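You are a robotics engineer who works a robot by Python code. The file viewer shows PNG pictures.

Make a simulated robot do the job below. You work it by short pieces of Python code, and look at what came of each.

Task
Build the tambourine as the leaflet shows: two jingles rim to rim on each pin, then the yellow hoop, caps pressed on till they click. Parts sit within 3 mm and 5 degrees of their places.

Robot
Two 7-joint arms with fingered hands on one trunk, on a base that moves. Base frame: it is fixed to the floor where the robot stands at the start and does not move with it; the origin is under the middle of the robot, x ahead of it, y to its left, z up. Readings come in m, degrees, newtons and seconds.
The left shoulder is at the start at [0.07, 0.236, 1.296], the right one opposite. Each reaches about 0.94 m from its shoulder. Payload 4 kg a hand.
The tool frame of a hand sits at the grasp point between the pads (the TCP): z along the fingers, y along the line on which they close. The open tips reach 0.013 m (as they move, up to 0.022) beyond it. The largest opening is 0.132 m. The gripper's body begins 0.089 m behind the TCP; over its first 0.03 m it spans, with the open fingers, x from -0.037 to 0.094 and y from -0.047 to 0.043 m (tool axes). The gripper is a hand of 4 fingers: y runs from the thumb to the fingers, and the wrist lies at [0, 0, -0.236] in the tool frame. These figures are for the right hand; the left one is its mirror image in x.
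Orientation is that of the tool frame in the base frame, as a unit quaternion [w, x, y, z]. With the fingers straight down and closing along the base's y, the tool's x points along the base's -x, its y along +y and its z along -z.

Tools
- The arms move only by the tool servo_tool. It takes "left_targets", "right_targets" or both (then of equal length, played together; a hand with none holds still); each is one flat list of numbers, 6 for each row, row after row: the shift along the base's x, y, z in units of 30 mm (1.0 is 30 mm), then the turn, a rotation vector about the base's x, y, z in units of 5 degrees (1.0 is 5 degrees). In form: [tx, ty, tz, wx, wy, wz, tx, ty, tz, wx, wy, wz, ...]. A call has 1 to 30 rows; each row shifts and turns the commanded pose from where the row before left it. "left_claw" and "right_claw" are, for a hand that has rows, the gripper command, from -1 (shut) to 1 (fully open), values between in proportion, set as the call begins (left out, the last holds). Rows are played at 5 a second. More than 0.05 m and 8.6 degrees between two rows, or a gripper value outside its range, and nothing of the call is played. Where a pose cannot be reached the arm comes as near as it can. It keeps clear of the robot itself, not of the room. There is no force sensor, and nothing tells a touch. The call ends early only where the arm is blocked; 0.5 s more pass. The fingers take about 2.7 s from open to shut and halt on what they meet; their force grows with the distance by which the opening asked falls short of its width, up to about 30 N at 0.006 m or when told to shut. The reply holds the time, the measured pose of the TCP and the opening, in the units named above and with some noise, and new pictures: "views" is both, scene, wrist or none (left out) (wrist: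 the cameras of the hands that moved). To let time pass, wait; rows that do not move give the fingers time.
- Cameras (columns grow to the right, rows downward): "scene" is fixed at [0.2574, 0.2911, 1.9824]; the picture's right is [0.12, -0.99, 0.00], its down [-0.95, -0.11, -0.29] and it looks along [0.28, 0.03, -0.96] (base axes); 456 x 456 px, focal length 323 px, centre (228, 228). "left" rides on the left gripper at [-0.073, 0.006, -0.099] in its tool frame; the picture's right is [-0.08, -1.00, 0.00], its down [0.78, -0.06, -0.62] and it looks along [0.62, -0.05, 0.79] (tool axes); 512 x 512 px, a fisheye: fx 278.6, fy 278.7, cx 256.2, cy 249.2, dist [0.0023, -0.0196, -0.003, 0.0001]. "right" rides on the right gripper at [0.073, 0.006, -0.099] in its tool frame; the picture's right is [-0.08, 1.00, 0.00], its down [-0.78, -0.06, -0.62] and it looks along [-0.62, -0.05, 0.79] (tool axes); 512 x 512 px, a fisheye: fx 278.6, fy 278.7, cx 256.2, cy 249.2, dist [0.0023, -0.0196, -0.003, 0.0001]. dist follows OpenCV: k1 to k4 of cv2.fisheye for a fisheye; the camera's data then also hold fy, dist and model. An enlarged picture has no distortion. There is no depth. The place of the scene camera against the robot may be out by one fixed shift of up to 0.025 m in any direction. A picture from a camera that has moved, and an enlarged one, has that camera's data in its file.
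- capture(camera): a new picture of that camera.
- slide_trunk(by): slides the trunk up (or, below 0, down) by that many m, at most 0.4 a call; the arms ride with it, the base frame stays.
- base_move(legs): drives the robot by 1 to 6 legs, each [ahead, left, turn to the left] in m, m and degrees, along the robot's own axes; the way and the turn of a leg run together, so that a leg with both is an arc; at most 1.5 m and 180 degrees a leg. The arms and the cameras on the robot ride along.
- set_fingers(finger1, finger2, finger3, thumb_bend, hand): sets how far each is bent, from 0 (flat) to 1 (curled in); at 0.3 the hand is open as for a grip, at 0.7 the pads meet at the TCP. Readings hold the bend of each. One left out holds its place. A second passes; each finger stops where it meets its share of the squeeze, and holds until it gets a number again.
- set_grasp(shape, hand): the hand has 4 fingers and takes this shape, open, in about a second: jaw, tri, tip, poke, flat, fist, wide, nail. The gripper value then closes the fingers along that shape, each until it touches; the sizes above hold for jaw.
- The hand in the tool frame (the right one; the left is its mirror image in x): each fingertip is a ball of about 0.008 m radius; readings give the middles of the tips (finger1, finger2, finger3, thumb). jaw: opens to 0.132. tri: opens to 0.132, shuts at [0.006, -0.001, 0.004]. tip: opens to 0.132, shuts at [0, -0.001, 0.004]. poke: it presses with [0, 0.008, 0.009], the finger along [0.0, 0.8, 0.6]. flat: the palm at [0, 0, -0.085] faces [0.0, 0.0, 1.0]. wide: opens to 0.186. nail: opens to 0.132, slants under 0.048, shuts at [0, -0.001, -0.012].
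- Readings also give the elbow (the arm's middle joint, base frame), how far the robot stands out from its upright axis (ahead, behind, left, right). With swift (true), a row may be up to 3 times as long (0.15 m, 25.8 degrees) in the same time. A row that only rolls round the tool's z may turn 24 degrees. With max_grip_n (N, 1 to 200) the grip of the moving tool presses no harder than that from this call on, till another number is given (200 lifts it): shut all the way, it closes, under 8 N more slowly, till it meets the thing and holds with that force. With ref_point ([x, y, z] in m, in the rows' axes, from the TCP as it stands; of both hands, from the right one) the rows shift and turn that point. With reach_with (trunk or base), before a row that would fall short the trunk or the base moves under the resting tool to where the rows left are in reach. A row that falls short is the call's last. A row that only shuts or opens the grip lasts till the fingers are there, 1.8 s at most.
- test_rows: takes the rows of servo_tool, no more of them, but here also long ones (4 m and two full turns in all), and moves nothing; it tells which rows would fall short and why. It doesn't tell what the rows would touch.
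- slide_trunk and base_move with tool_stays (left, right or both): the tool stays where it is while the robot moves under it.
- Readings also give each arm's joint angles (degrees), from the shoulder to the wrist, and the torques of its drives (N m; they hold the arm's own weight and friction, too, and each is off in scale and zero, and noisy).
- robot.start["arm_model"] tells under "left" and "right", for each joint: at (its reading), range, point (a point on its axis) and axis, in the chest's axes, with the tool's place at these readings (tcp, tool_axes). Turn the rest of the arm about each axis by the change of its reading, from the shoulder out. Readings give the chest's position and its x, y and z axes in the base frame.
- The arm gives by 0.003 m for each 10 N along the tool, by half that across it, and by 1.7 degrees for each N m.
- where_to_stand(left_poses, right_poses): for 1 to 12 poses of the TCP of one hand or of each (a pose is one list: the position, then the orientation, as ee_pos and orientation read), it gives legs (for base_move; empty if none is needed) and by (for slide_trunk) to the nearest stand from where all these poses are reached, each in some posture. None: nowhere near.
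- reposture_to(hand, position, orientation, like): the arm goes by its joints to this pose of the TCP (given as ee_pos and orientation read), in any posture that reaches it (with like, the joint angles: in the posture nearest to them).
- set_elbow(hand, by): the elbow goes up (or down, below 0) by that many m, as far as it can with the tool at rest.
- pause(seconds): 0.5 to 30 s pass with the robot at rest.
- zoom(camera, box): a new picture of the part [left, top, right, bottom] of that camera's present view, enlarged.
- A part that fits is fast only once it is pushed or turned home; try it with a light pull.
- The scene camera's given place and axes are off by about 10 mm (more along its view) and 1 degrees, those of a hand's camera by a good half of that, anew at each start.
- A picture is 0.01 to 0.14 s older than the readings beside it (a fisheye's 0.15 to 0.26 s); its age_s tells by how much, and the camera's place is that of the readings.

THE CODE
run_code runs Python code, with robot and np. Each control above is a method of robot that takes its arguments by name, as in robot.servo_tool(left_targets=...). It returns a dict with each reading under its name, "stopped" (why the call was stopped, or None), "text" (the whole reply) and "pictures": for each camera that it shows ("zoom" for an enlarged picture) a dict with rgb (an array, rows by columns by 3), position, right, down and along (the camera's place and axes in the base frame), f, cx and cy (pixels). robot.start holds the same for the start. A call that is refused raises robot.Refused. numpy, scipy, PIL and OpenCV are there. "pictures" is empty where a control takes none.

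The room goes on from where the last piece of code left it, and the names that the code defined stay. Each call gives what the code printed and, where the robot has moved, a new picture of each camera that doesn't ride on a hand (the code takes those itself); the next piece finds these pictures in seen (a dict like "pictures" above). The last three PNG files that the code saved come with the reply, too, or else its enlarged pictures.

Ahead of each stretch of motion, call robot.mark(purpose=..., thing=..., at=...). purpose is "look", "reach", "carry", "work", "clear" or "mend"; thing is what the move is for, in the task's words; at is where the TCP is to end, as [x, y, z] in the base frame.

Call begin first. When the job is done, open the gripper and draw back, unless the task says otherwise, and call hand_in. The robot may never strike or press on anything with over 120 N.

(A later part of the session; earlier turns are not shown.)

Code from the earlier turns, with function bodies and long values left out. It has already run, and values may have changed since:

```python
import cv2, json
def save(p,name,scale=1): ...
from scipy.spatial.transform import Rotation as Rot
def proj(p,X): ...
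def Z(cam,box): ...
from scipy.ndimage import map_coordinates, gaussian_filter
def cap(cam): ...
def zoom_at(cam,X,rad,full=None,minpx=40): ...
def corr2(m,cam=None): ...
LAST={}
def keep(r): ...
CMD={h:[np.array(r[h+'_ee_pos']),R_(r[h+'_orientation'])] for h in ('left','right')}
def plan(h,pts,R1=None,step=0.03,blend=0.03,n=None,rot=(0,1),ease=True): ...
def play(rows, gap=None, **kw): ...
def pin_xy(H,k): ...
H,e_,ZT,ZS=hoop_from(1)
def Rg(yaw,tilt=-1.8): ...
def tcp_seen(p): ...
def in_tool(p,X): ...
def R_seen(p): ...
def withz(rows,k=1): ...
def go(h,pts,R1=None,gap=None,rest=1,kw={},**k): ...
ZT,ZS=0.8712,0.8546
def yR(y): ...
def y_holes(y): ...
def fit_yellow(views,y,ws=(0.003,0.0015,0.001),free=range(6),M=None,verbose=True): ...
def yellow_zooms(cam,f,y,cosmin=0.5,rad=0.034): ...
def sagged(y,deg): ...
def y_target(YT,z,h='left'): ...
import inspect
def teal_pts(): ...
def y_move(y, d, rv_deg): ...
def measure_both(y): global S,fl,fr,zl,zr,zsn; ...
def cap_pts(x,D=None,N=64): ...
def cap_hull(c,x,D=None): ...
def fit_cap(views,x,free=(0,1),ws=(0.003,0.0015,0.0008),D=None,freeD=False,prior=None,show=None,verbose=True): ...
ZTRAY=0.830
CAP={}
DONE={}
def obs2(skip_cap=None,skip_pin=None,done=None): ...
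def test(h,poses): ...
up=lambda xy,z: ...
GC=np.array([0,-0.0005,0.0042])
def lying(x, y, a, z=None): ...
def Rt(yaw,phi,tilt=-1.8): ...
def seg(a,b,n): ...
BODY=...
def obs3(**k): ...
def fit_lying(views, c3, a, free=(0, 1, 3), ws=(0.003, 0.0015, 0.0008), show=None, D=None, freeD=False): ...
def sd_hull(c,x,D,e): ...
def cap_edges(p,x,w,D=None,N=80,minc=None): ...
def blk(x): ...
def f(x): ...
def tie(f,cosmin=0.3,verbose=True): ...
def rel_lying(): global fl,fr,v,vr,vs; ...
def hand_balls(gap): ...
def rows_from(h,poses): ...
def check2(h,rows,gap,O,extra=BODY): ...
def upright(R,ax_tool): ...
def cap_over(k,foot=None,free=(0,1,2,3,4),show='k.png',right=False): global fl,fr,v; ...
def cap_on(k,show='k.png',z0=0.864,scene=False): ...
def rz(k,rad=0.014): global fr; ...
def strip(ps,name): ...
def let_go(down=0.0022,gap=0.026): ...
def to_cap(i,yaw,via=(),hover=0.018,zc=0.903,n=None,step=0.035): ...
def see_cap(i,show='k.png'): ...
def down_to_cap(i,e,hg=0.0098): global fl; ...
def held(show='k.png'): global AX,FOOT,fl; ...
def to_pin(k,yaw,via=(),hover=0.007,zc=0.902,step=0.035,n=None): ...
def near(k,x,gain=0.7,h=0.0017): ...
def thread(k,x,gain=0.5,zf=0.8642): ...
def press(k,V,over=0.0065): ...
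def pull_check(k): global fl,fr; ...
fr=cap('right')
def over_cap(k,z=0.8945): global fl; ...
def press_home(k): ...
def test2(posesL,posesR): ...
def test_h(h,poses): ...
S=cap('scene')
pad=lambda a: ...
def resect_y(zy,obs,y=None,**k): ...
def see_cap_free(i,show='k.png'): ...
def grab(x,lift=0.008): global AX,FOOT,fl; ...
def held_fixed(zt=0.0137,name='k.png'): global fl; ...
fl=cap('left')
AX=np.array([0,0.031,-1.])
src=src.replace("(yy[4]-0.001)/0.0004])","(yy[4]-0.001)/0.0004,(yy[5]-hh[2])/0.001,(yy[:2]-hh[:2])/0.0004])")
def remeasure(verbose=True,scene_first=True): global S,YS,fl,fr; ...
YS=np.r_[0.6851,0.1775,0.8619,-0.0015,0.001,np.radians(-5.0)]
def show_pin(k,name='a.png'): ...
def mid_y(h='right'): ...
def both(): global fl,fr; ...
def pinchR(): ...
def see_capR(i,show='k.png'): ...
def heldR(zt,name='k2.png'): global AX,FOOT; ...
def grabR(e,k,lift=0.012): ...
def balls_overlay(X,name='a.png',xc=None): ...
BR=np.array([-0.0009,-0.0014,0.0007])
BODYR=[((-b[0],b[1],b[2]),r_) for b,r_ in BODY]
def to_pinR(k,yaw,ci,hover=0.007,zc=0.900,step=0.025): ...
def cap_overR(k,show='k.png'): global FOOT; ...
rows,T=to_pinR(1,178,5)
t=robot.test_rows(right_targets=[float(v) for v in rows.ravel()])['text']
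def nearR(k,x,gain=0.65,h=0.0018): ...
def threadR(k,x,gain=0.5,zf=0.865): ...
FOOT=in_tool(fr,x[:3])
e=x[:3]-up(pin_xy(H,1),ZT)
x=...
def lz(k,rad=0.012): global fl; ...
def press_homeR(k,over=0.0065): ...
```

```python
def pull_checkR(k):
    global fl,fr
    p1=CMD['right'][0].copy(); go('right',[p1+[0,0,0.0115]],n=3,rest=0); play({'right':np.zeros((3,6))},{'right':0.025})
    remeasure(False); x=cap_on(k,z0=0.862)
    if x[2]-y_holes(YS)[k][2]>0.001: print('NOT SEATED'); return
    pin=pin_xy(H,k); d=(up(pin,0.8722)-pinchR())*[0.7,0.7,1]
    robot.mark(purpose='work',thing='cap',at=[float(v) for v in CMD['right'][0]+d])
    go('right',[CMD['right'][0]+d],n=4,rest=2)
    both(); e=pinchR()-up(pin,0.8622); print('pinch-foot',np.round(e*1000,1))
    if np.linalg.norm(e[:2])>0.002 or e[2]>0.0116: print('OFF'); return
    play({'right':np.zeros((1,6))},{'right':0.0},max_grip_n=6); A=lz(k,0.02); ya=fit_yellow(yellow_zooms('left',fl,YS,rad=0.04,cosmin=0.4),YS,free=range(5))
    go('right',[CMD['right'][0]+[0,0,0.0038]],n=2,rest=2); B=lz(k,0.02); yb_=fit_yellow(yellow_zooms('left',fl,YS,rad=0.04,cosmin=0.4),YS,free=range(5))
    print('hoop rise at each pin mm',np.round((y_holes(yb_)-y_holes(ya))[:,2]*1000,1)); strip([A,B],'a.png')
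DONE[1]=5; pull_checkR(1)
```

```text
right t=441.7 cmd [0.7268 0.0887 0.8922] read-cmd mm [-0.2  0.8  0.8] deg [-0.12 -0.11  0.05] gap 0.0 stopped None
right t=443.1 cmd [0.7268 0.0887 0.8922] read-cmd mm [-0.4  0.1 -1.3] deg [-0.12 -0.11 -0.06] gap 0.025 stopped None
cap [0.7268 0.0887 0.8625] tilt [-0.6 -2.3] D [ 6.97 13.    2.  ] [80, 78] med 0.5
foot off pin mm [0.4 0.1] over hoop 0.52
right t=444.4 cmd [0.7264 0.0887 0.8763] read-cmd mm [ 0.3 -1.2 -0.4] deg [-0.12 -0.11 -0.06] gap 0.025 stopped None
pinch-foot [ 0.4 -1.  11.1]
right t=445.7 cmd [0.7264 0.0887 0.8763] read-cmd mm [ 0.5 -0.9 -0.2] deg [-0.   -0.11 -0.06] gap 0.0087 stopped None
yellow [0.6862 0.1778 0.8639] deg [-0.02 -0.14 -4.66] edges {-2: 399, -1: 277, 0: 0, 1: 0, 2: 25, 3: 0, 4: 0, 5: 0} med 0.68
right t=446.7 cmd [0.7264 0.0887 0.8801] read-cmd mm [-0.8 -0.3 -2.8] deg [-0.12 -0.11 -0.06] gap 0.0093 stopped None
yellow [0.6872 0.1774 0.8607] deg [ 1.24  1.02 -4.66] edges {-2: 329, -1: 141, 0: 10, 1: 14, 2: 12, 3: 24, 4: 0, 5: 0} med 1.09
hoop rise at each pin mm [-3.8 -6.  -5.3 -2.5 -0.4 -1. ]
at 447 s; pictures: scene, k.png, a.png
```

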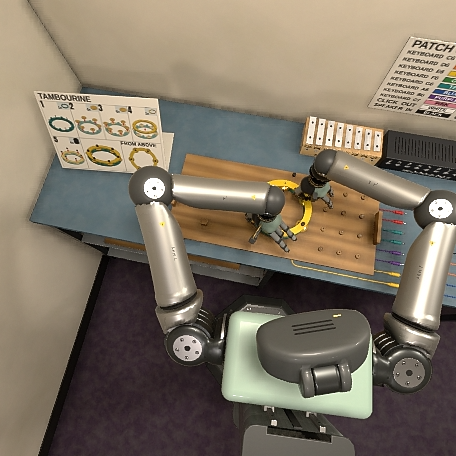

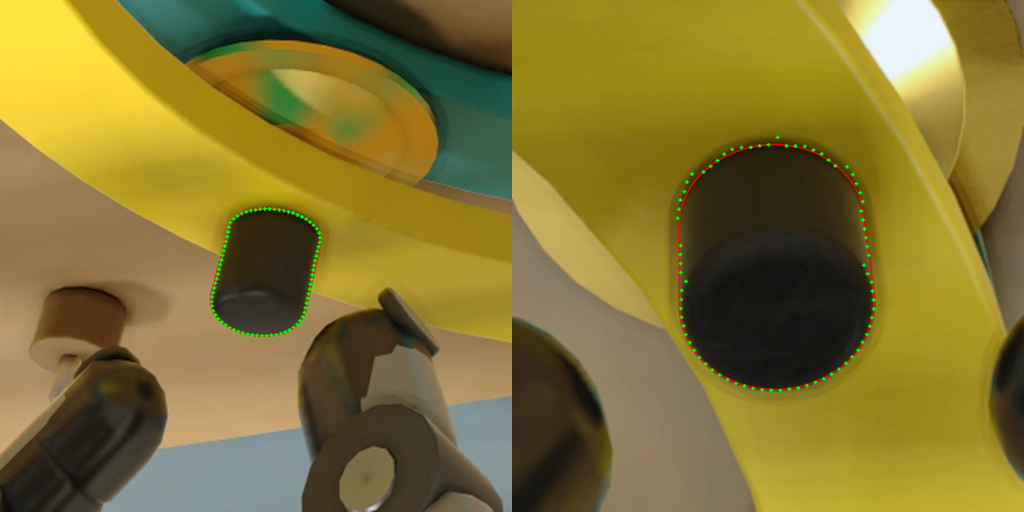

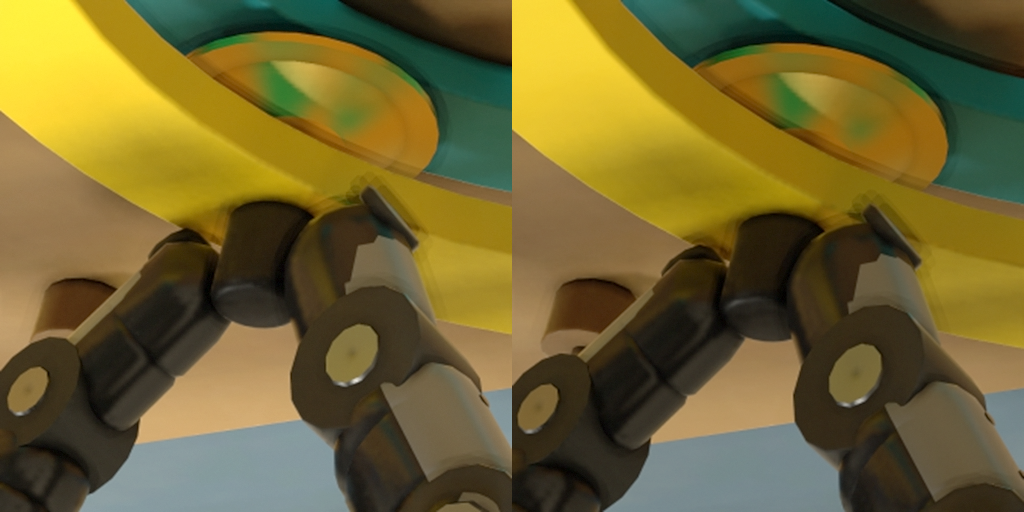

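```python
robot.mark(purpose='clear',thing='cap',at=[float(v) for v in CMD['right'][0]+[0,0,0.025]])
go('right',[CMD['right'][0]-[0,0,0.003]],n=2,rest=0); play({'right':np.zeros((2,6))},{'right':0.026})
R=Rg(175); T=up(CAP[4],ZTRAY+0.0104)-R.apply(GC)-BR; p0=CMD['right'][0]
rows=withz(plan('right',[up(p0,0.902),up(T,0.902),T+[0,0,0.018]],R,rot=(0.15,0.85),blend=0.012,step=0.028),3)
print(len(rows),[(int(c[0]*1000)) for c in check2('right',rows,0.026,obs3(skip_cap=4),extra=BODYR)])
robot.mark(purpose='reach',thing='cap',at=[float(v) for v in T])
r=play({'right':rows}); remeasure(); xa,xb,Gs=see_capR(4)
```

```text
right t=447.4 cmd [0.7264 0.0887 0.8771] read-cmd mm [ 0.3 -0.9 -2. ] deg [-0.12 -0.11 -0.06] gap 0.0093 stopped None
right t=449.0 cmd [0.7264 0.0887 0.8771] read-cmd mm [ 0.2 -0.8 -1.7] deg [-0.12 -0.11 -0.06] gap 0.0235 stopped None
13 [6, 11, 17, 27, 27, 32, 42, 31, 23, 18, 18, 18, 18]
right t=452.4 cmd [0.8332 0.1365 0.8619] read-cmd mm [-0.5 -0.6 -0.3] deg [-0.03  0.04  0.07] gap 0.0235 stopped None
y [0.6847 0.1763 0.8619] [-0.07  0.07 -4.75] H [0.6843 0.1766] -4.75 rel [ 0.46 -0.33] 0.0 sd [0.24 0.14 0.94]
  left [-0.9  3.3 -0.5 -0.9 -0.5 -1.7] 702 1 ['p2_1']
  right [-3.9  0.1 -5.6  1.4  2.3 -0.2] 920 0 ['p2_1']
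  scene [-0.4 -0.3 -0.1 -0.1 -0.3  0.6] 661 0 []
hole-pin [[0.5, -0.3], [0.5, -0.3], [0.5, -0.3], [0.5, -0.3], [0.5, -0.3], [0.5, -0.3]]
cap [0.8335 0.1334 0.83  ] tilt [0. 0.] D [ 6.97 13.    2.  ] [45] med 0.46
cap [0.8333 0.1334 0.8297] tilt [0. 0.] D [ 6.97 13.    2.  ] [42, 24] med 0.35
pinch-foot [ 1.4  2.4 29.5] tool x,y [ 1.2 -2.5]
pinch-foot [ 1.6  2.4 29.8] tool x,y [ 1.4 -2.5]
tcp-cmd [ 1.8 -1.1  1.8] read-cmd [-0.5 -0.6 -0.3]
at 452 s; pictures: scene, k.png
```

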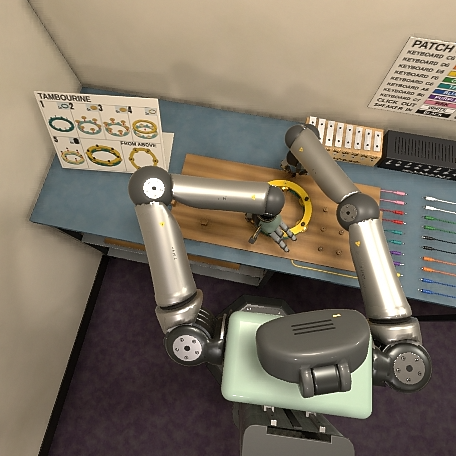

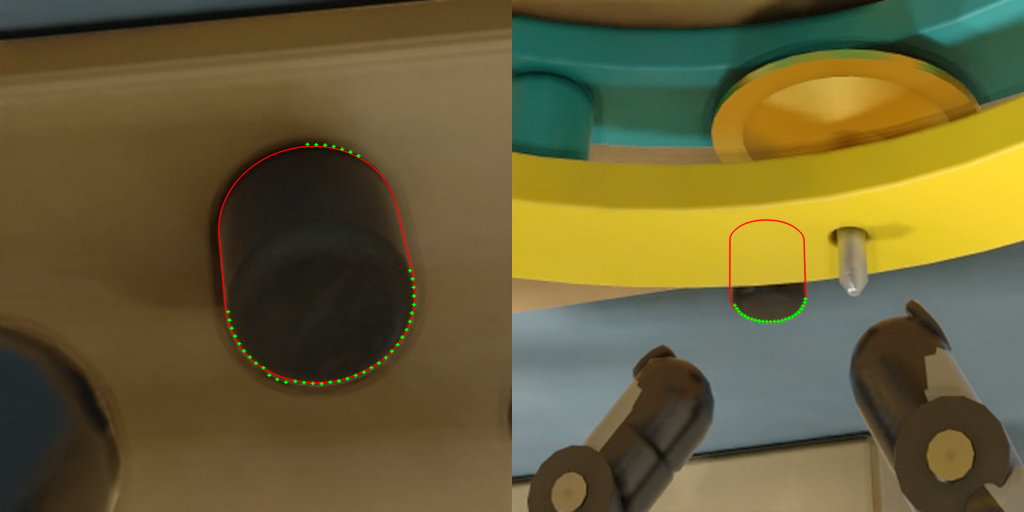

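```python
CAP[4][:2]=xa[:2]; e=Gs-(xa+xb)[:3]/2; T=CMD['right'][0]-e*[0.8,0.85,1]+[0,0,0.0102]
r=go('right',[T+[0,0,0.011],T],n=6,rest=3,blend=0.004); both(); xa,xb,Gs=see_capR(4)
balls_overlay(CAP[4][:3]+[0,0,0.008],xc=xa)
```

```text
right t=454.2 cmd [0.8319 0.1345 0.8425] read-cmd mm [-0.9  0.1  1.5] deg [ 0.19 -0.08  0.19] gap 0.0249 stopped None
cap [0.8338 0.1335 0.83  ] tilt [0. 0.] D [ 6.97 13.    2.  ] [65] med 0.97
cap [0.8336 0.1335 0.8297] tilt [0. 0.] D [ 6.97 13.    2.  ] [65, 28] med 0.6
pinch-foot [-1.1  0.4 11.3] tool x,y [-1.2 -0.3]
pinch-foot [-0.9  0.4 11.6] tool x,y [-0.9 -0.3]
tcp-cmd [ 0.7 -1.1  3. ] read-cmd [-0.9  0.1  1.5]
at 454 s; pictures: scene, k.png, a.png
```

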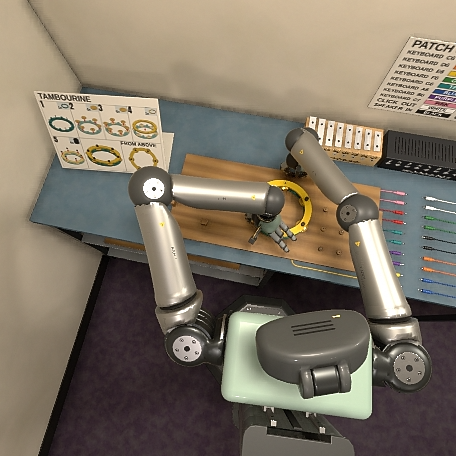

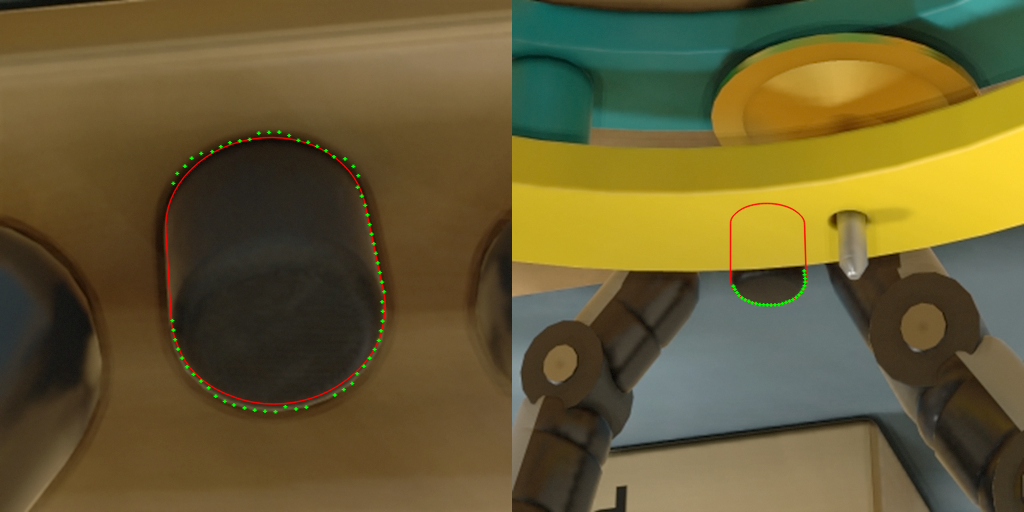

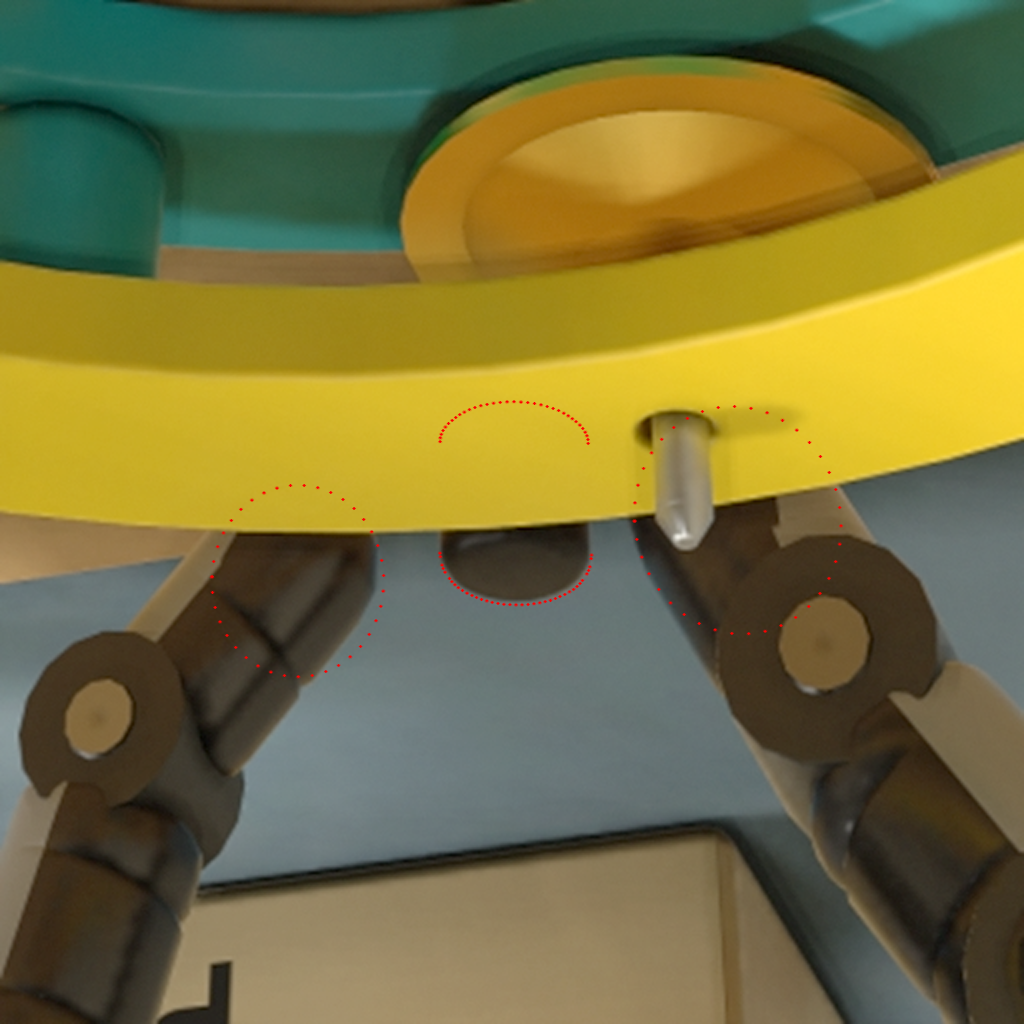

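```python
_cap_edges=cap_edges; NOFOOT=False
def cap_edges(p,x,w,D=None,**k):
    e,ppm=_cap_edges(p,x,w,D,**k)
    if NOFOOT and len(e):
        c=corr2(p); a=proj(c,np.array(x[:3]))[0]; b=proj(c,np.array(x[:3])+[0,0,0.013])[0]; e=e[(e-a)@(b-a)/((b-a)@(b-a))>0.25]
    return e,ppm
def see_top(i,show='k.png'):
    global NOFOOT
    NOFOOT=True; X=CAP[i][:3]+[0,0,0.006]; vr=zoom_at('right',X,0.016,fr); Gs=pinchR()
    xa=fit_cap([vr],CAP[i],free=(0,1),ws=(0.0015,0.0008,0.0005)); xb=fit_cap([vr],xa,free=(0,1,2),ws=(0.0008,0.0005),show=show); NOFOOT=False
    for xx in (xa,xb): e=Gs-xx[:3]; print('pinch-foot',np.round(e*1000,1),'tool x,y',np.round(R_seen(fr).inv().apply(np.r_[e[:2],0])[:2]*1000,1))
    return xa,xb,Gs
xa,xb,Gs=see_top(4); print(LAST['right_joint torques'],LAST['right_fingertips'],LAST['right_ee_pos'])
```

```text
cap [0.8332 0.1335 0.83  ] tilt [0. 0.] D [ 6.97 13.    2.  ] [40] med 0.44
cap [0.8316 0.1336 0.828 ] tilt [0. 0.] D [ 6.97 13.    2.  ] [40] med 0.44
pinch-foot [-0.5  0.4 11.3] tool x,y [-0.6 -0.3]
pinch-foot [ 1.1  0.3 13.2] tool x,y [ 1.  -0.4]
[21.06, 1.31, 1.71, -3.89, 0.19, -0.4, 0.16] [[0.0233, 0.1026, -0.0118], [-0.0003, 0.0206, 0.0058], [-0.0229, 0.1026, -0.0118], [0.0, -0.0216, 0.0031]] [0.831, 0.1346, 0.844]
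at 454 s; pictures: k.png
```

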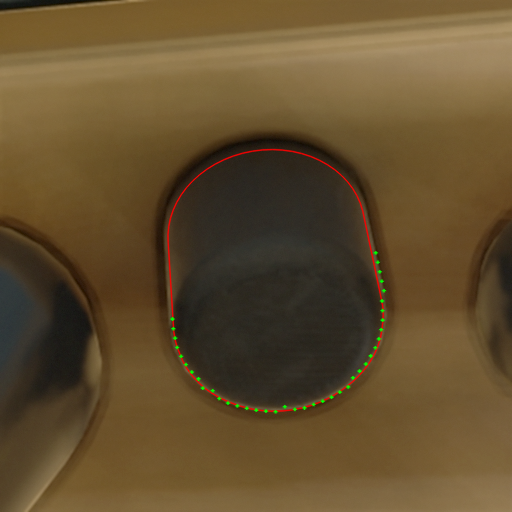

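```python
r=go('right',[CMD['right'][0]+[0.0002,0,-0.0013]],n=2,rest=2); both(); xa,xb,Gs=see_top(4); e=Gs-xa[:3]; et=R_seen(fr).inv().apply(np.r_[e[:2],0])
if abs(et[0])<0.0012 and 0.0085<e[2]<0.0110: x=grabR(e-[0,0,0.0004],2,lift=0.016)
```

```text
right t=455.2 cmd [0.8321 0.1345 0.8412] read-cmd mm [-1.1  0.1  2.9] deg [ 0.42 -0.1   0.07] gap 0.0241 stopped None
cap [0.8333 0.1334 0.83  ] tilt [0. 0.] D [ 6.97 13.    2.  ] [39] med 0.76
cap [0.8316 0.1336 0.8279] tilt [0. 0.] D [ 6.97 13.    2.  ] [39] med 0.49
pinch-foot [-0.6  0.4 11.2] tool x,y [-0.6 -0.4]
pinch-foot [ 1.2  0.3 13.3] tool x,y [ 1.1 -0.4]
at 455 s; pictures: scene, k.png
```

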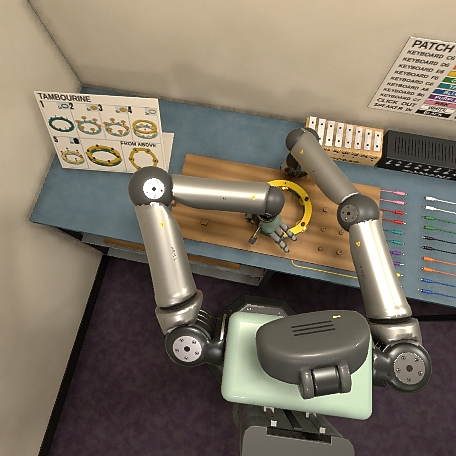

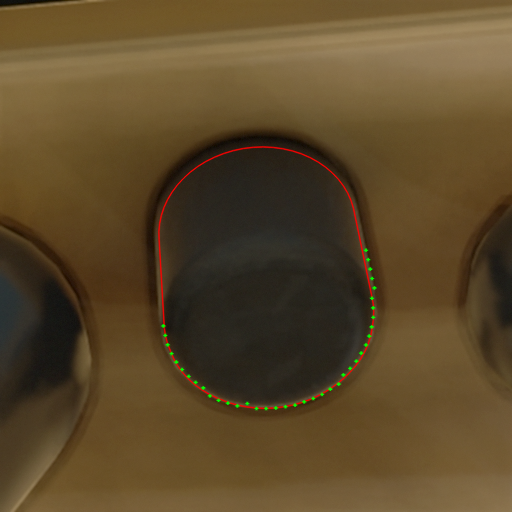

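```python
r=go('right',[CMD['right'][0]+[0.0008,-0.0001,0.0022]],n=2,rest=2); both(); xa,xb,Gs=see_top(4)
def foot_at(x,zt=0.0143):
    c=corr2(fr); a=in_tool(fr,x[:3]+[0,0,0.012]); o=in_tool(fr,c['position']); f=in_tool(fr,x[:3]); return f+(a-o)*(zt-f[2])/(a[2]-o[2])
print('foot in tool if the nails touch',np.round(foot_at(xa)*1000,1))
```

```text
right t=456.1 cmd [0.8329 0.1344 0.8434] read-cmd mm [-1.3 -0.9  1. ] deg [ 0.08 -0.08  0.07] gap 0.0252 stopped None
cap [0.8333 0.1332 0.83  ] tilt [0. 0.] D [ 6.97 13.    2.  ] [40] med 0.45
cap [0.8319 0.1334 0.8283] tilt [0. 0.] D [ 6.97 13.    2.  ] [40] med 0.39
pinch-foot [ 0.1 -0.5 11.7] tool x,y [0.2 0.5]
pinch-foot [ 1.5 -0.7 13.4] tool x,y [1.6 0.5]
foot in tool if the nails touch [ 1.  -1.4 14.3]
at 456 s; pictures: scene, k.png
```

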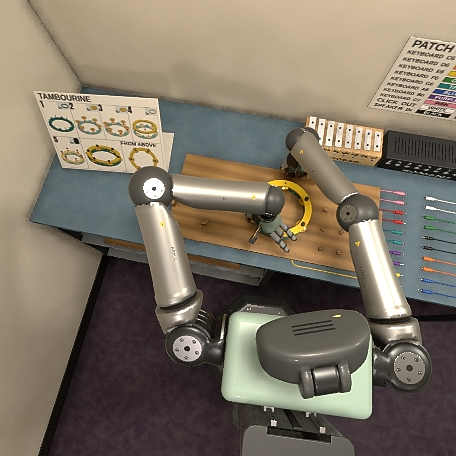

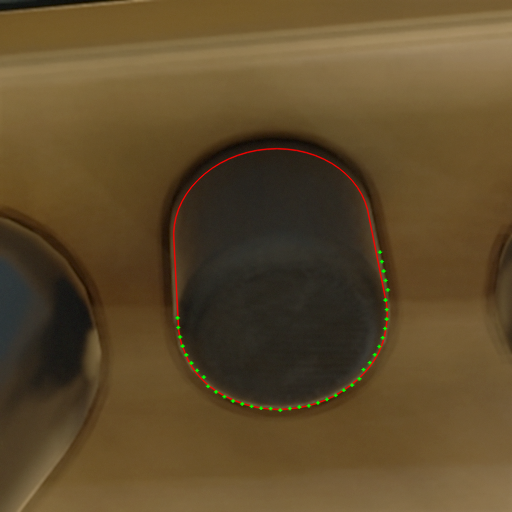

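```python
r=play({'right':np.array([[0.0001/0.03,0,-0.0007/0.03,0,0,0]]+[[0]*6]*4)},{'right':0.0},max_grip_n=5.5)
robot.mark(purpose='carry',thing='cap',at=[float(v) for v in up(pin_xy(H,2),0.877)])
r=go('right',[CMD['right'][0]+[0,0,0.014]],n=3,rest=2); print(r['right_fingertips']); x=heldR(0.0144)
```

```text
right t=458.4 cmd [0.833  0.1344 0.8427] read-cmd mm [-1.1  1.9  0.8] deg [ 0.08 -0.08  0.07] gap 0.0092 stopped None
right t=459.5 cmd [0.833  0.1344 0.8567] read-cmd mm [-0.3  0.7 -0.3] deg [-0.03  0.04 -0.04] gap 0.0084 stopped None
[[0.023, 0.0906, -0.002], [-0.0002, 0.011, 0.0054], [-0.0225, 0.0906, -0.0034], [-0.0005, -0.0168, 0.003]]
cap [0.8346 0.1347 0.8419] tilt [ 0.3 -1.4] D [ 6.97 13.    2.  ] [53, 40] med 0.37
foot in tool [ 1.7 -2.4 15.3] axis [-0.0286  0.0417 -0.9987]
at 460 s; pictures: scene, k2.png
```

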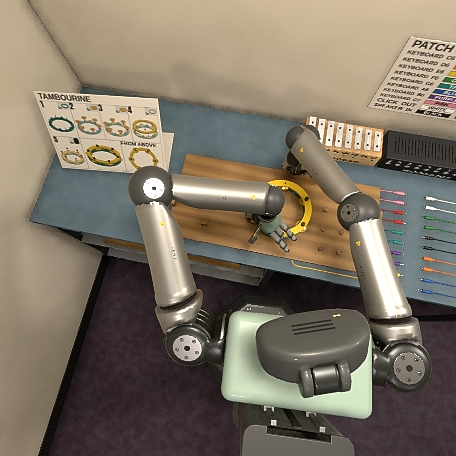

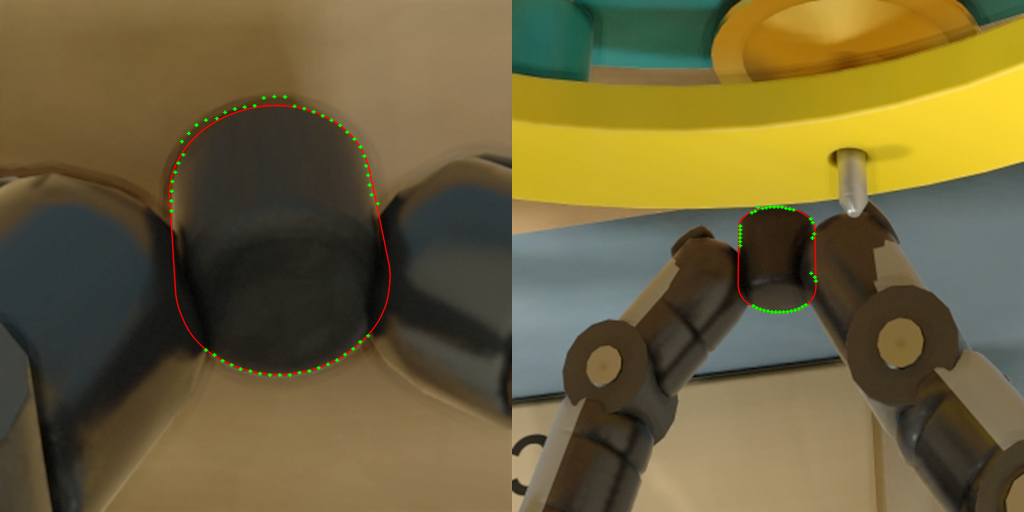

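```python
A=Z('right',[230,200,310,280]); F1=FOOT.copy()
r=keep(robot.pause(seconds=1.0)); print(r['right_finger_gap'],r['right_fingertips'])
x=heldR(0.0150); B=Z('right',[230,200,310,280]); strip([A,B],'a.png')
ga,gb=[cv2.cvtColor(np.asarray(p['rgb']).astype(np.uint8),cv2.COLOR_RGB2GRAY).astype(np.float32) for p in (A,B)]
for g in (ga,gb):
    pr_=gaussian_filter(g[:,225:275].mean(1),1.5); d=np.gradient(pr_); i=250+d[250:].argmax(); print('far edge',i+(d[i-1]-d[i+1])/(2*(d[i-1]-2*d[i]+d[i+1])))
```

```text
0.0084 [[0.023, 0.0906, -0.002], [-0.0002, 0.011, 0.0054], [-0.0228, 0.09, -0.0021], [-0.0005, -0.0168, 0.003]]
cap [0.8347 0.1348 0.8418] tilt [ 0.3 -1.3] D [ 6.97 13.    2.  ] [53, 39] med 0.36
foot in tool [ 1.7 -2.4 15.3] axis [-0.0267  0.0418 -0.9988]
far edge 325.31143149733543
far edge 325.25545185804367
at 461 s; pictures: scene, k2.png, a.png
```

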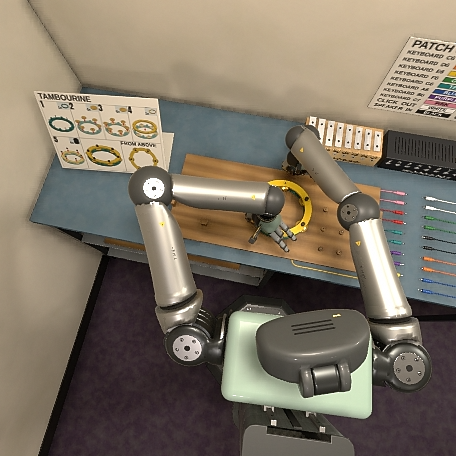

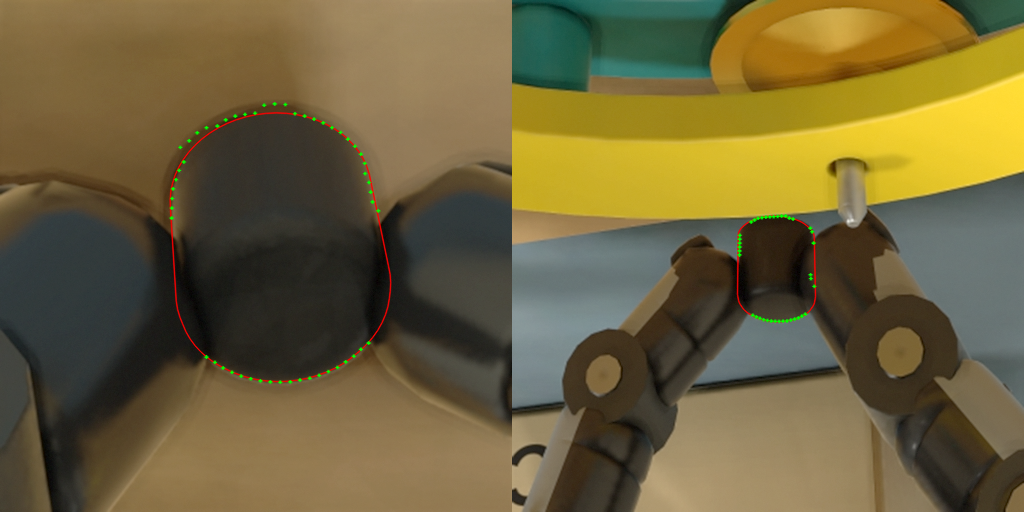

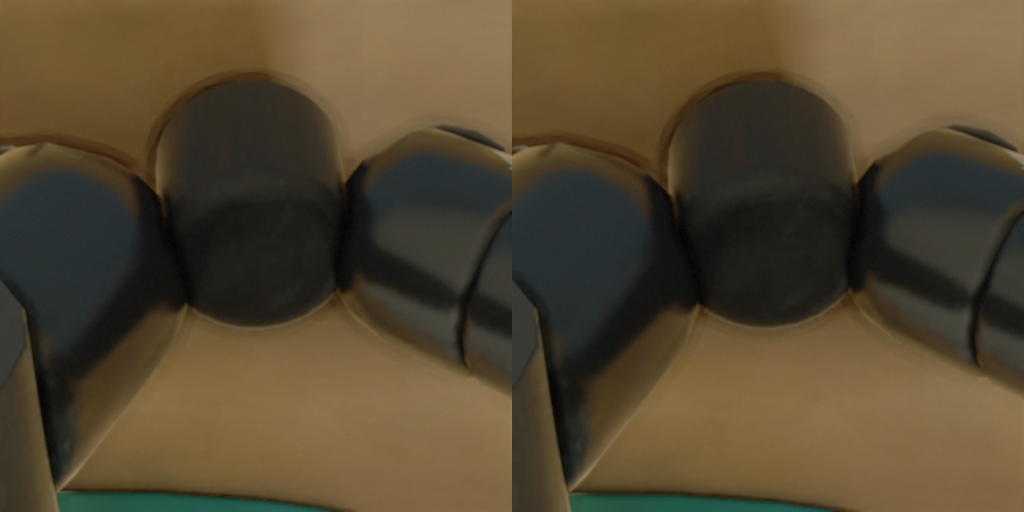

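```python
BR=np.array([0.0,-0.0012,0.0010])
rows,T=to_pinR(2,198,4,zc=0.902); t=robot.test_rows(right_targets=[float(v) for v in rows.ravel()])['text']; print(t.split('\n')[0])
if 'every row' in t:
    r=play({'right':rows}); remeasure(); x=cap_overR(2); show_pin(2)
```

```text
11 [18, 29, 34, 35, 23, 19, 16, 12, 12, 12, 12]
every row is in reach
right t=463.4 cmd [0.7809 0.1673 0.8926] read-cmd mm [ 0.5  0.2 -1. ] deg [0.13 0.31 0.05] gap 0.0084 stopped None
y [0.6857 0.1767 0.8619] [-0.07  0.06 -4.84] H [0.6855 0.1771] -4.83 rel [ 0.25 -0.38] -0.01 sd [0.31 0.16 0.96]
  left [ 0.2  3.1 -0.2 -0.   0.  -0.1] 713 1 ['p2_1']
  right [-3.7 -0.2 -1.4 -1.8  0.6 -0.5] 659 0 []
  scene [-0.2 -0.6  0.   0.3 -0.1  0.5] 577 0 []
hole-pin [[0.2, -0.4], [0.2, -0.4], [0.3, -0.4], [0.3, -0.4], [0.3, -0.4], [0.3, -0.4]]
cap [0.7816 0.1681 0.8773] tilt [-0.2  0.2] D [ 6.97 13.    2.  ] [49, 28] med 0.29
foot-pin [-1.5 -0.8  6.1] in tool [ 1.6 -2.3 15.2] tcp-cmd [-0.2 -1.5 -0. ]
at 463 s; pictures: scene, k.png, t.png, a.png
```

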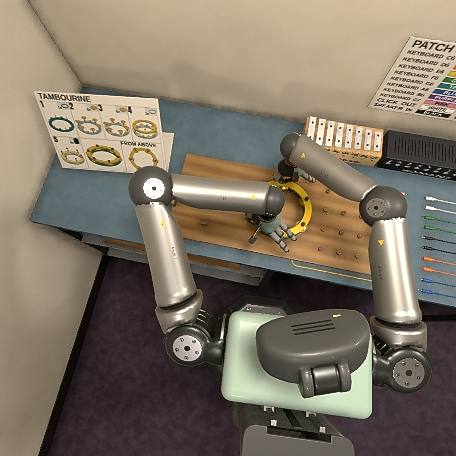

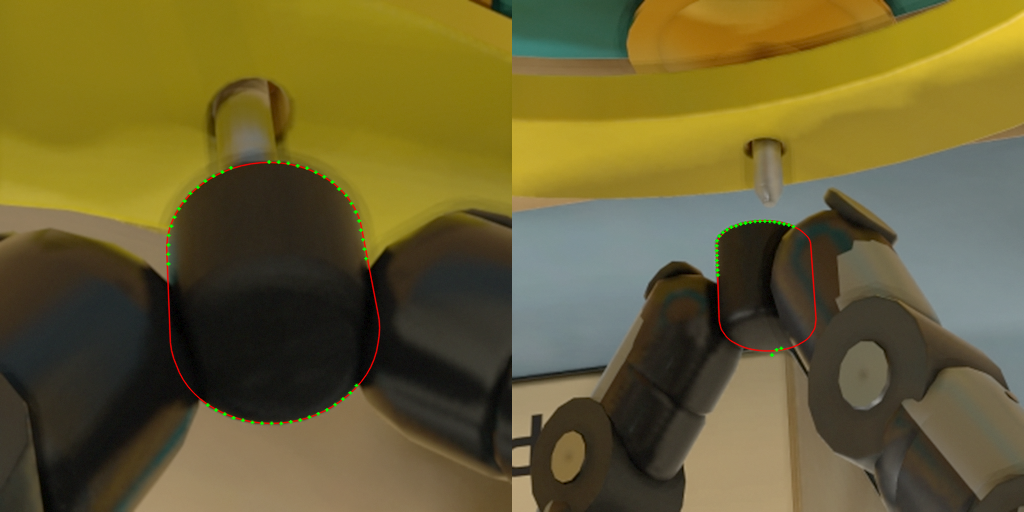

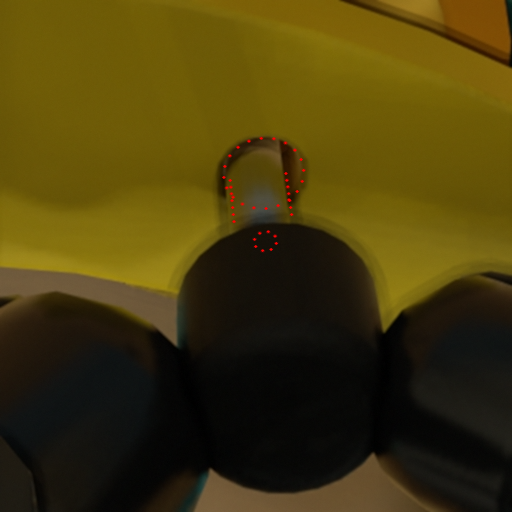

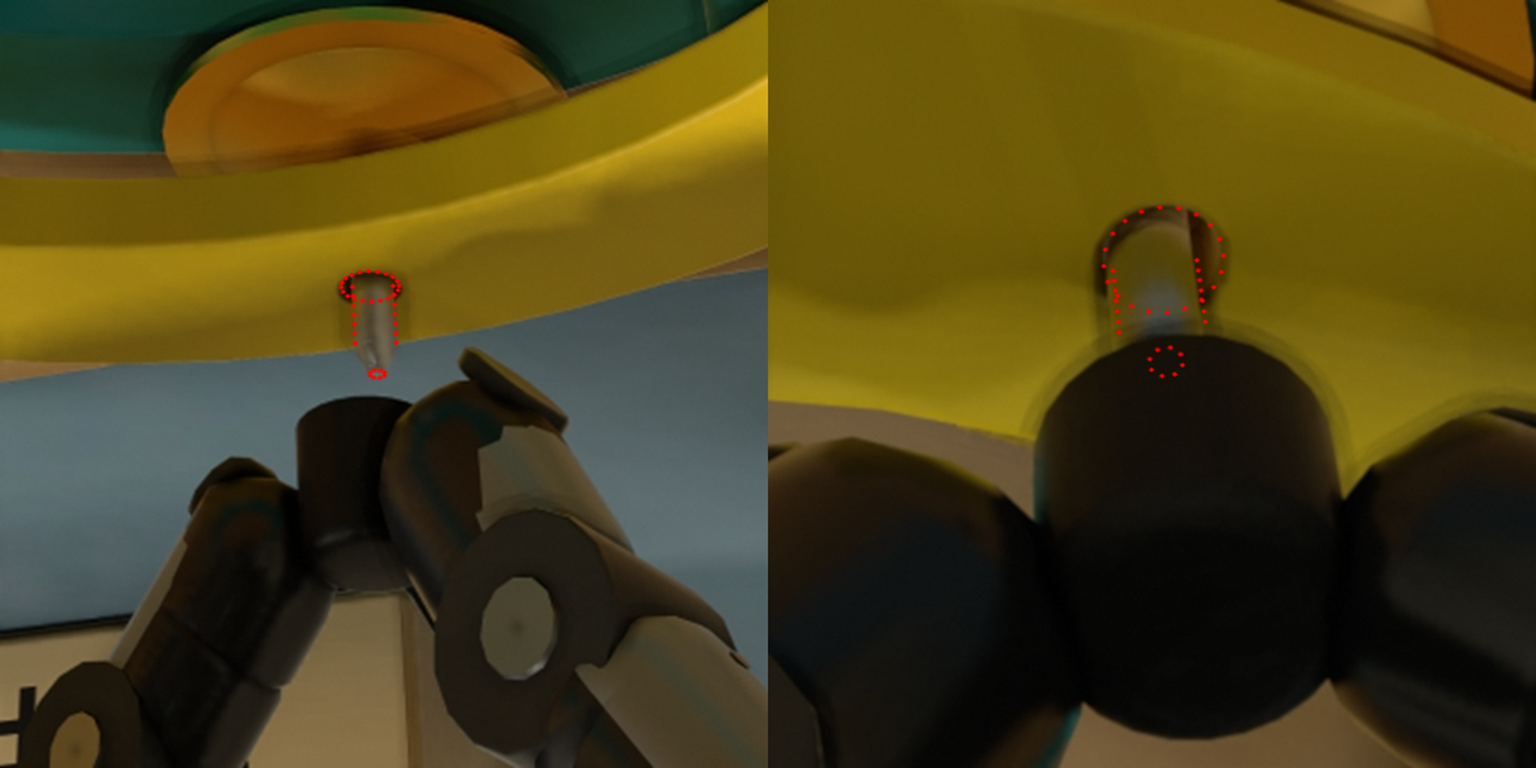

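```python
FOOT=in_tool(fr,x[:3]); x=nearR(2,x,gain=0.6); e=x[:3]-up(pin_xy(H,2),ZT)
if np.linalg.norm(e[:2])<0.0013 and e[2]>-0.0005: x=threadR(2,x)
```

```text
right t=464.9 cmd [0.7819 0.1678 0.8883] read-cmd mm [-0.3  0.1 -0.2] deg [ 0.2  -0.15 -0.05] gap 0.0084 stopped None
cap [0.783  0.1688 0.8726] tilt [ 0.1 -1.8] D [ 6.97 13.    2.  ] [52, 30] med 0.38
foot-pin [-0.2 -0.1  1.4] in tool [ 1.8 -2.3 15.3] tcp-cmd [ 0.  -1.2 -0.4]
right t=466.3 cmd [0.7819 0.1678 0.8807] read-cmd mm [-1.8 -0.8 -1.7] deg [ 0.18 -0.03 -0.05] gap 0.0084 stopped None
cap [0.7832 0.1694 0.8657] tilt [ 0.7 -2.1] D [ 6.97 13.    2.  ] [47, 34] med 0.34
foot-pin [ 0.1  0.5 -5.5] in tool [ 1.9 -2.3 15.2] tcp-cmd [ 0.1 -0.8  0.2]
at 466 s; pictures: scene, k.png
```

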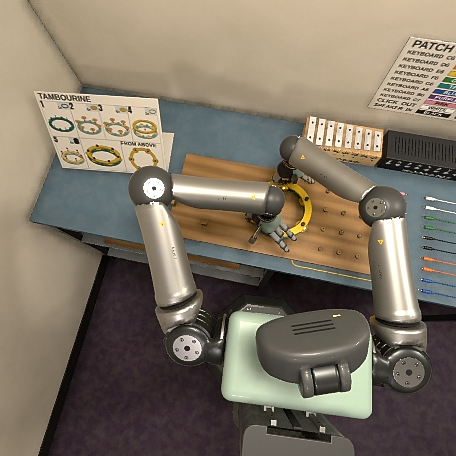

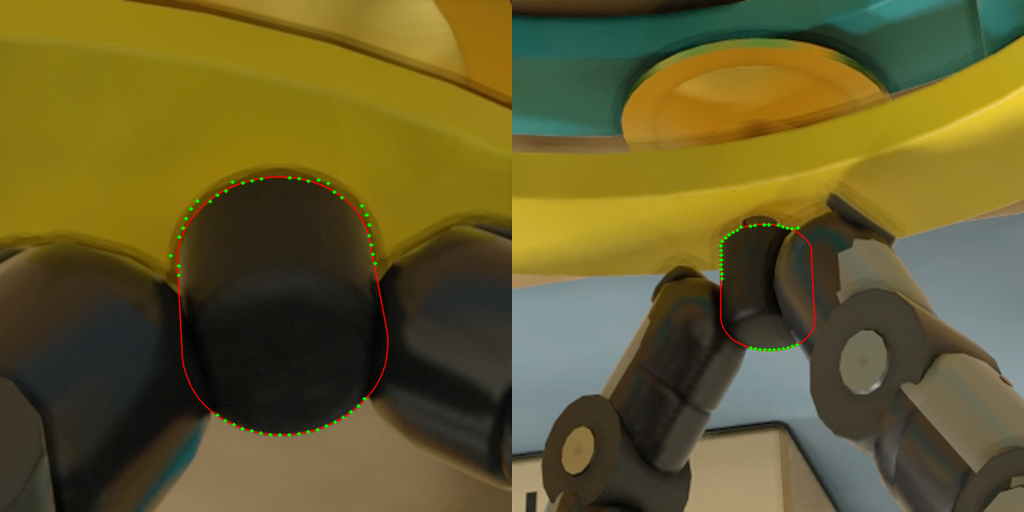

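```python
press_homeR(2)
```

```text
right t=467.7 cmd [0.7819 0.1678 0.8807] read-cmd mm [-1.8 -0.9 -1.6] deg [ 0.18 -0.03 -0.05] gap 0.0268 stopped None
right t=468.9 cmd [0.7835 0.1684 0.8935] read-cmd mm [-1.3 -0.8 -0.3] deg [-0.21 -0.15 -0.05] gap 0.0272 stopped None
right t=470.8 cmd [0.7835 0.1684 0.8935] read-cmd mm [-1.5 -0.7 -0.4] deg [-0.23 -0.04 -0.05] gap 0.0 stopped None
[23.47, 2.22, 5.05, -3.59, 0.12, 0.06, 0.08]
V-pin [0.4 0.2 5.6]
right t=472.6 cmd [0.7833 0.1683 0.8801] read-cmd mm [-0.5 -0.7  7.8] deg [-0.08 -0.24 -0.05] gap 0.0 stopped None
[14.05, -0.16, 3.56, -1.14, 0.69, 0.08, 0.05]
at 473 s; pictures: scene, b.png
```

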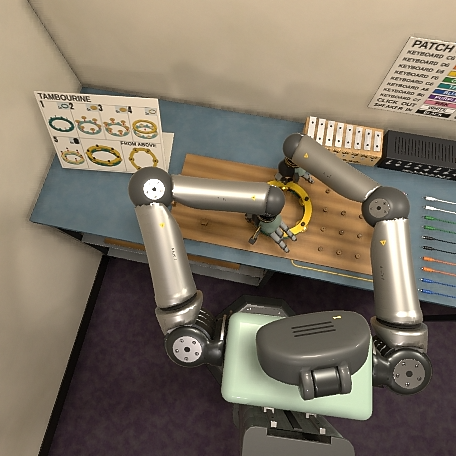

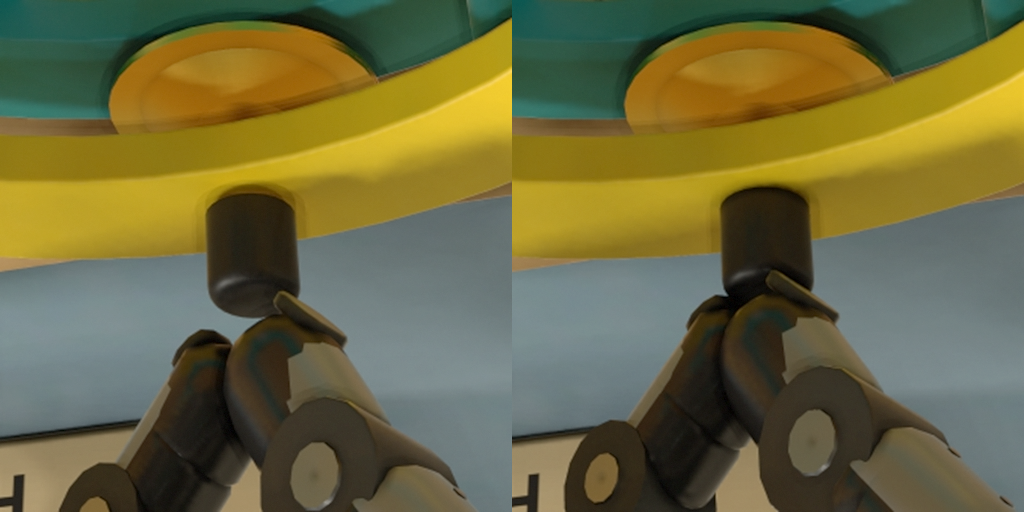

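```python
src=src.replace("(yy[5]-hh[2])/0.001,","(yy[5]-hh[2])/0.001,(hh[2]-H0[2])/0.0005,").replace("y=np.array(y,float); set_hoop(H0)","y=np.array(y,float); H0=np.array(H0); set_hoop(H0)"); exec(src)
s5=inspect.getsource(pull_checkR).replace("up(pin,0.8722)","up(pin,0.8717)"); exec(s5)
DONE[2]=4; pull_checkR(2)
```

```text
right t=473.6 cmd [0.7833 0.1683 0.8916] read-cmd mm [-1.8 -1.1  0.1] deg [-0.24  0.08  0.06] gap 0.0 stopped None
right t=475.0 cmd [0.7833 0.1683 0.8916] read-cmd mm [-1.6 -1.2 -0.1] deg [-0.24  0.08  0.06] gap 0.0261 stopped None
cap [0.783  0.1687 0.8624] tilt [ 0.3 -2.8] D [ 6.97 13.    2.  ] [79, 80] med 0.52
foot off pin mm [-0.2  0.4] over hoop 0.54
right t=476.3 cmd [0.7832 0.1693 0.8761] read-cmd mm [-1.   0.2 -0.6] deg [-0.11 -0.02 -0.05] gap 0.0262 stopped None
pinch-foot [-0.3  0.2 10.1]
right t=478.0 cmd [0.7832 0.1693 0.8761] read-cmd mm [-1.2  0.1 -0.7] deg [-0.13  0.1  -0.05] gap 0.0119 stopped None
yellow [0.6863 0.1767 0.8624] deg [-0.06 -0.2  -4.83] edges {-2: 405, -1: 270, 0: 0, 1: 0, 2: 0, 3: 0, 4: 0, 5: 0} med 0.88
right t=479.1 cmd [0.7832 0.1693 0.8799] read-cmd mm [-0.6 -0.4 -2.5] deg [-0.24  0.08 -0.05] gap 0.0111 stopped None
yellow [0.6866 0.1768 0.8631] deg [-0.07 -0.54 -4.83] edges {-2: 405, -1: 271, 0: 0, 1: 0, 2: 0, 3: 0, 4: 0, 5: 0} med 0.93
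hoop rise at each pin mm [0.3 0.9 1.2 1.  0.4 0. ]
at 479 s; pictures: scene, k.png, a.png
```

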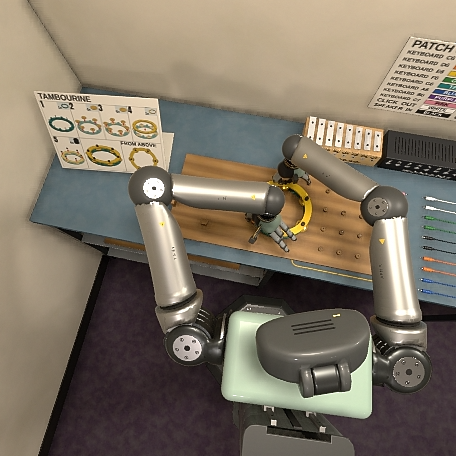

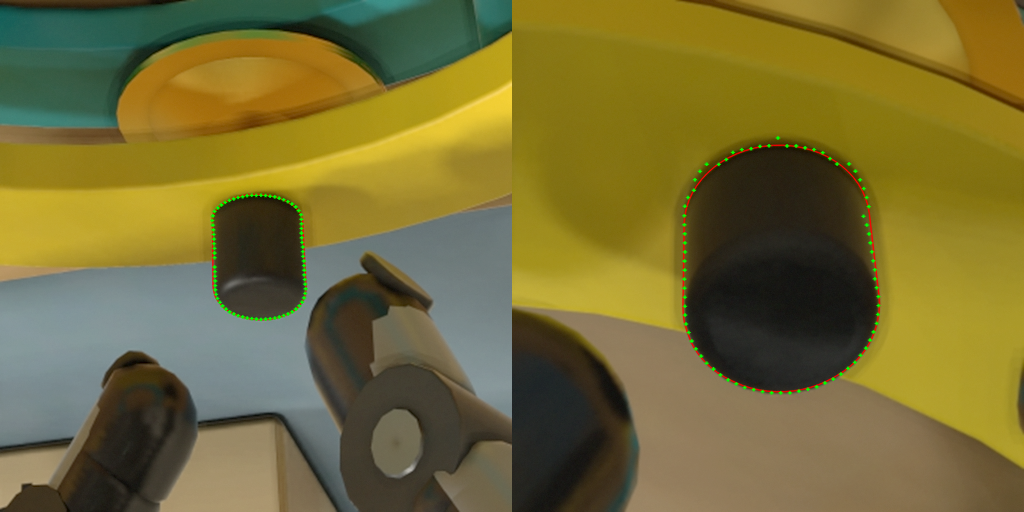

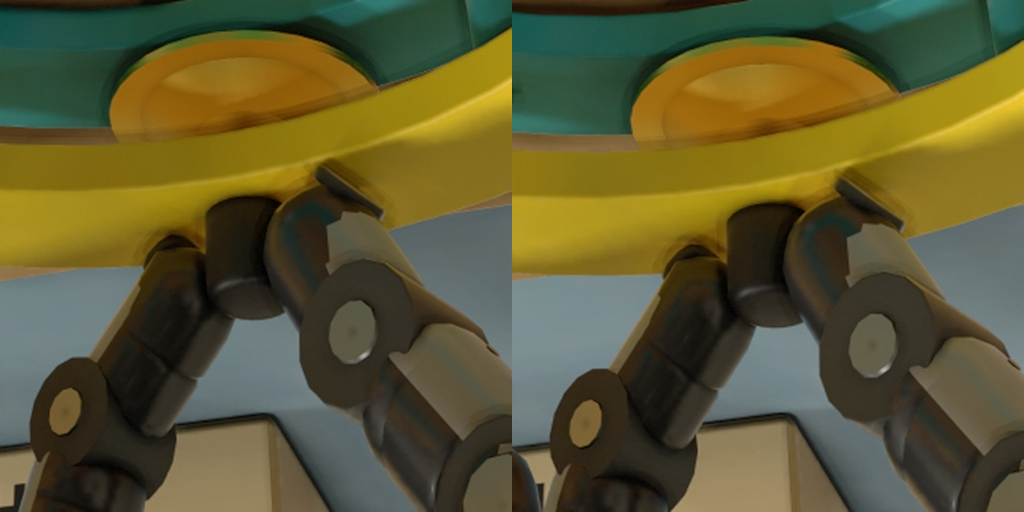

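```python
p0=CMD['right'][0].copy(); TR=np.array([0.74,-0.05,0.96]); TL=np.array([0.62,0.41,0.96])
robot.mark(purpose='clear',thing='tambourine',at=[float(v) for v in TR])
go('right',[p0-[0,0,0.003]],n=2,rest=0); play({'right':np.zeros((2,6))},{'right':0.028})
go('right',[up(p0,0.90)],n=2,rest=0)
rr=withz(plan('right',[up(p0,0.935),TR],Rg(120),n=16),3); rl=withz(plan('left',[TL],Rg(110),n=16),3)
t=robot.test_rows(left_targets=[float(v) for v in rl.ravel()],right_targets=[float(v) for v in rr.ravel()])['text']; print(t.split('\n')[0],min(c[0] for c in check2('right',rr,0.13,obs3(),extra=BODYR)),min(c[0] for c in check2('left',rl,0.13,obs3())))
if 'every row' in t: r=play({'left':rl,'right':rr},{'left':0.132,'right':0.132})
remeasure(); save(zoom_at('scene',YS[:3],0.135,S),'a.png',2); save(zoom_at('left',YS[:3]-[0,0,0.01],0.125,fl),'b.png',2); save(zoom_at('right',YS[:3]-[0,0,0.01],0.125,fr),'c.png',2)
```

```text
right t=479.8 cmd [0.7832 0.1693 0.8769] read-cmd mm [-0.8  0.4 -1.1] deg [-0.24  0.08 -0.05] gap 0.0111 stopped None
right t=481.5 cmd [0.7832 0.1693 0.8769] read-cmd mm [-0.9  0.3 -1.2] deg [-0.24  0.08  0.06] gap 0.0278 stopped None
right t=482.4 cmd [0.7832 0.1693 0.9   ] read-cmd mm [-0.3  0.2 -0.4] deg [-0.24  0.08  0.06] gap 0.0278 stopped None
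every row is in reach 0.0211 0.0462
left t=486.3 cmd [0.62 0.41 0.96] read-cmd mm [ 0.6  0.  -1.6] deg [ 0.12  0.19 -0.21] gap 0.1315 stopped None
right t=486.3 cmd [ 0.74 -0.05  0.96] read-cmd mm [-1.7 -2.3 -1.2] deg [ 0.07 -0.02 -0.  ] gap 0.1321 stopped None
y [0.686  0.1766 0.8619] [-0.08  0.05 -4.84] H [0.6859 0.1766] -4.84 rel [0.04 0.03] -0.01 sd [0.26 0.33 1.  ]
  left [ 0.8  2.4 -1.2 -0.5 -0.1 -0.3] 873 0 []
  right [-1.5  2.8 -1.7  0.3  2.  -1. ] 940 3 []
  scene [-0.4 -0.2 -0.1  0.  -0.4  0.3] 1164 0 []
hole-pin [[0.0, 0.0], [0.0, 0.0], [0.0, 0.0], [0.1, 0.0], [0.1, 0.0], [0.0, 0.0]]
at 486 s; pictures: scene, a.png, b.png, c.png
```

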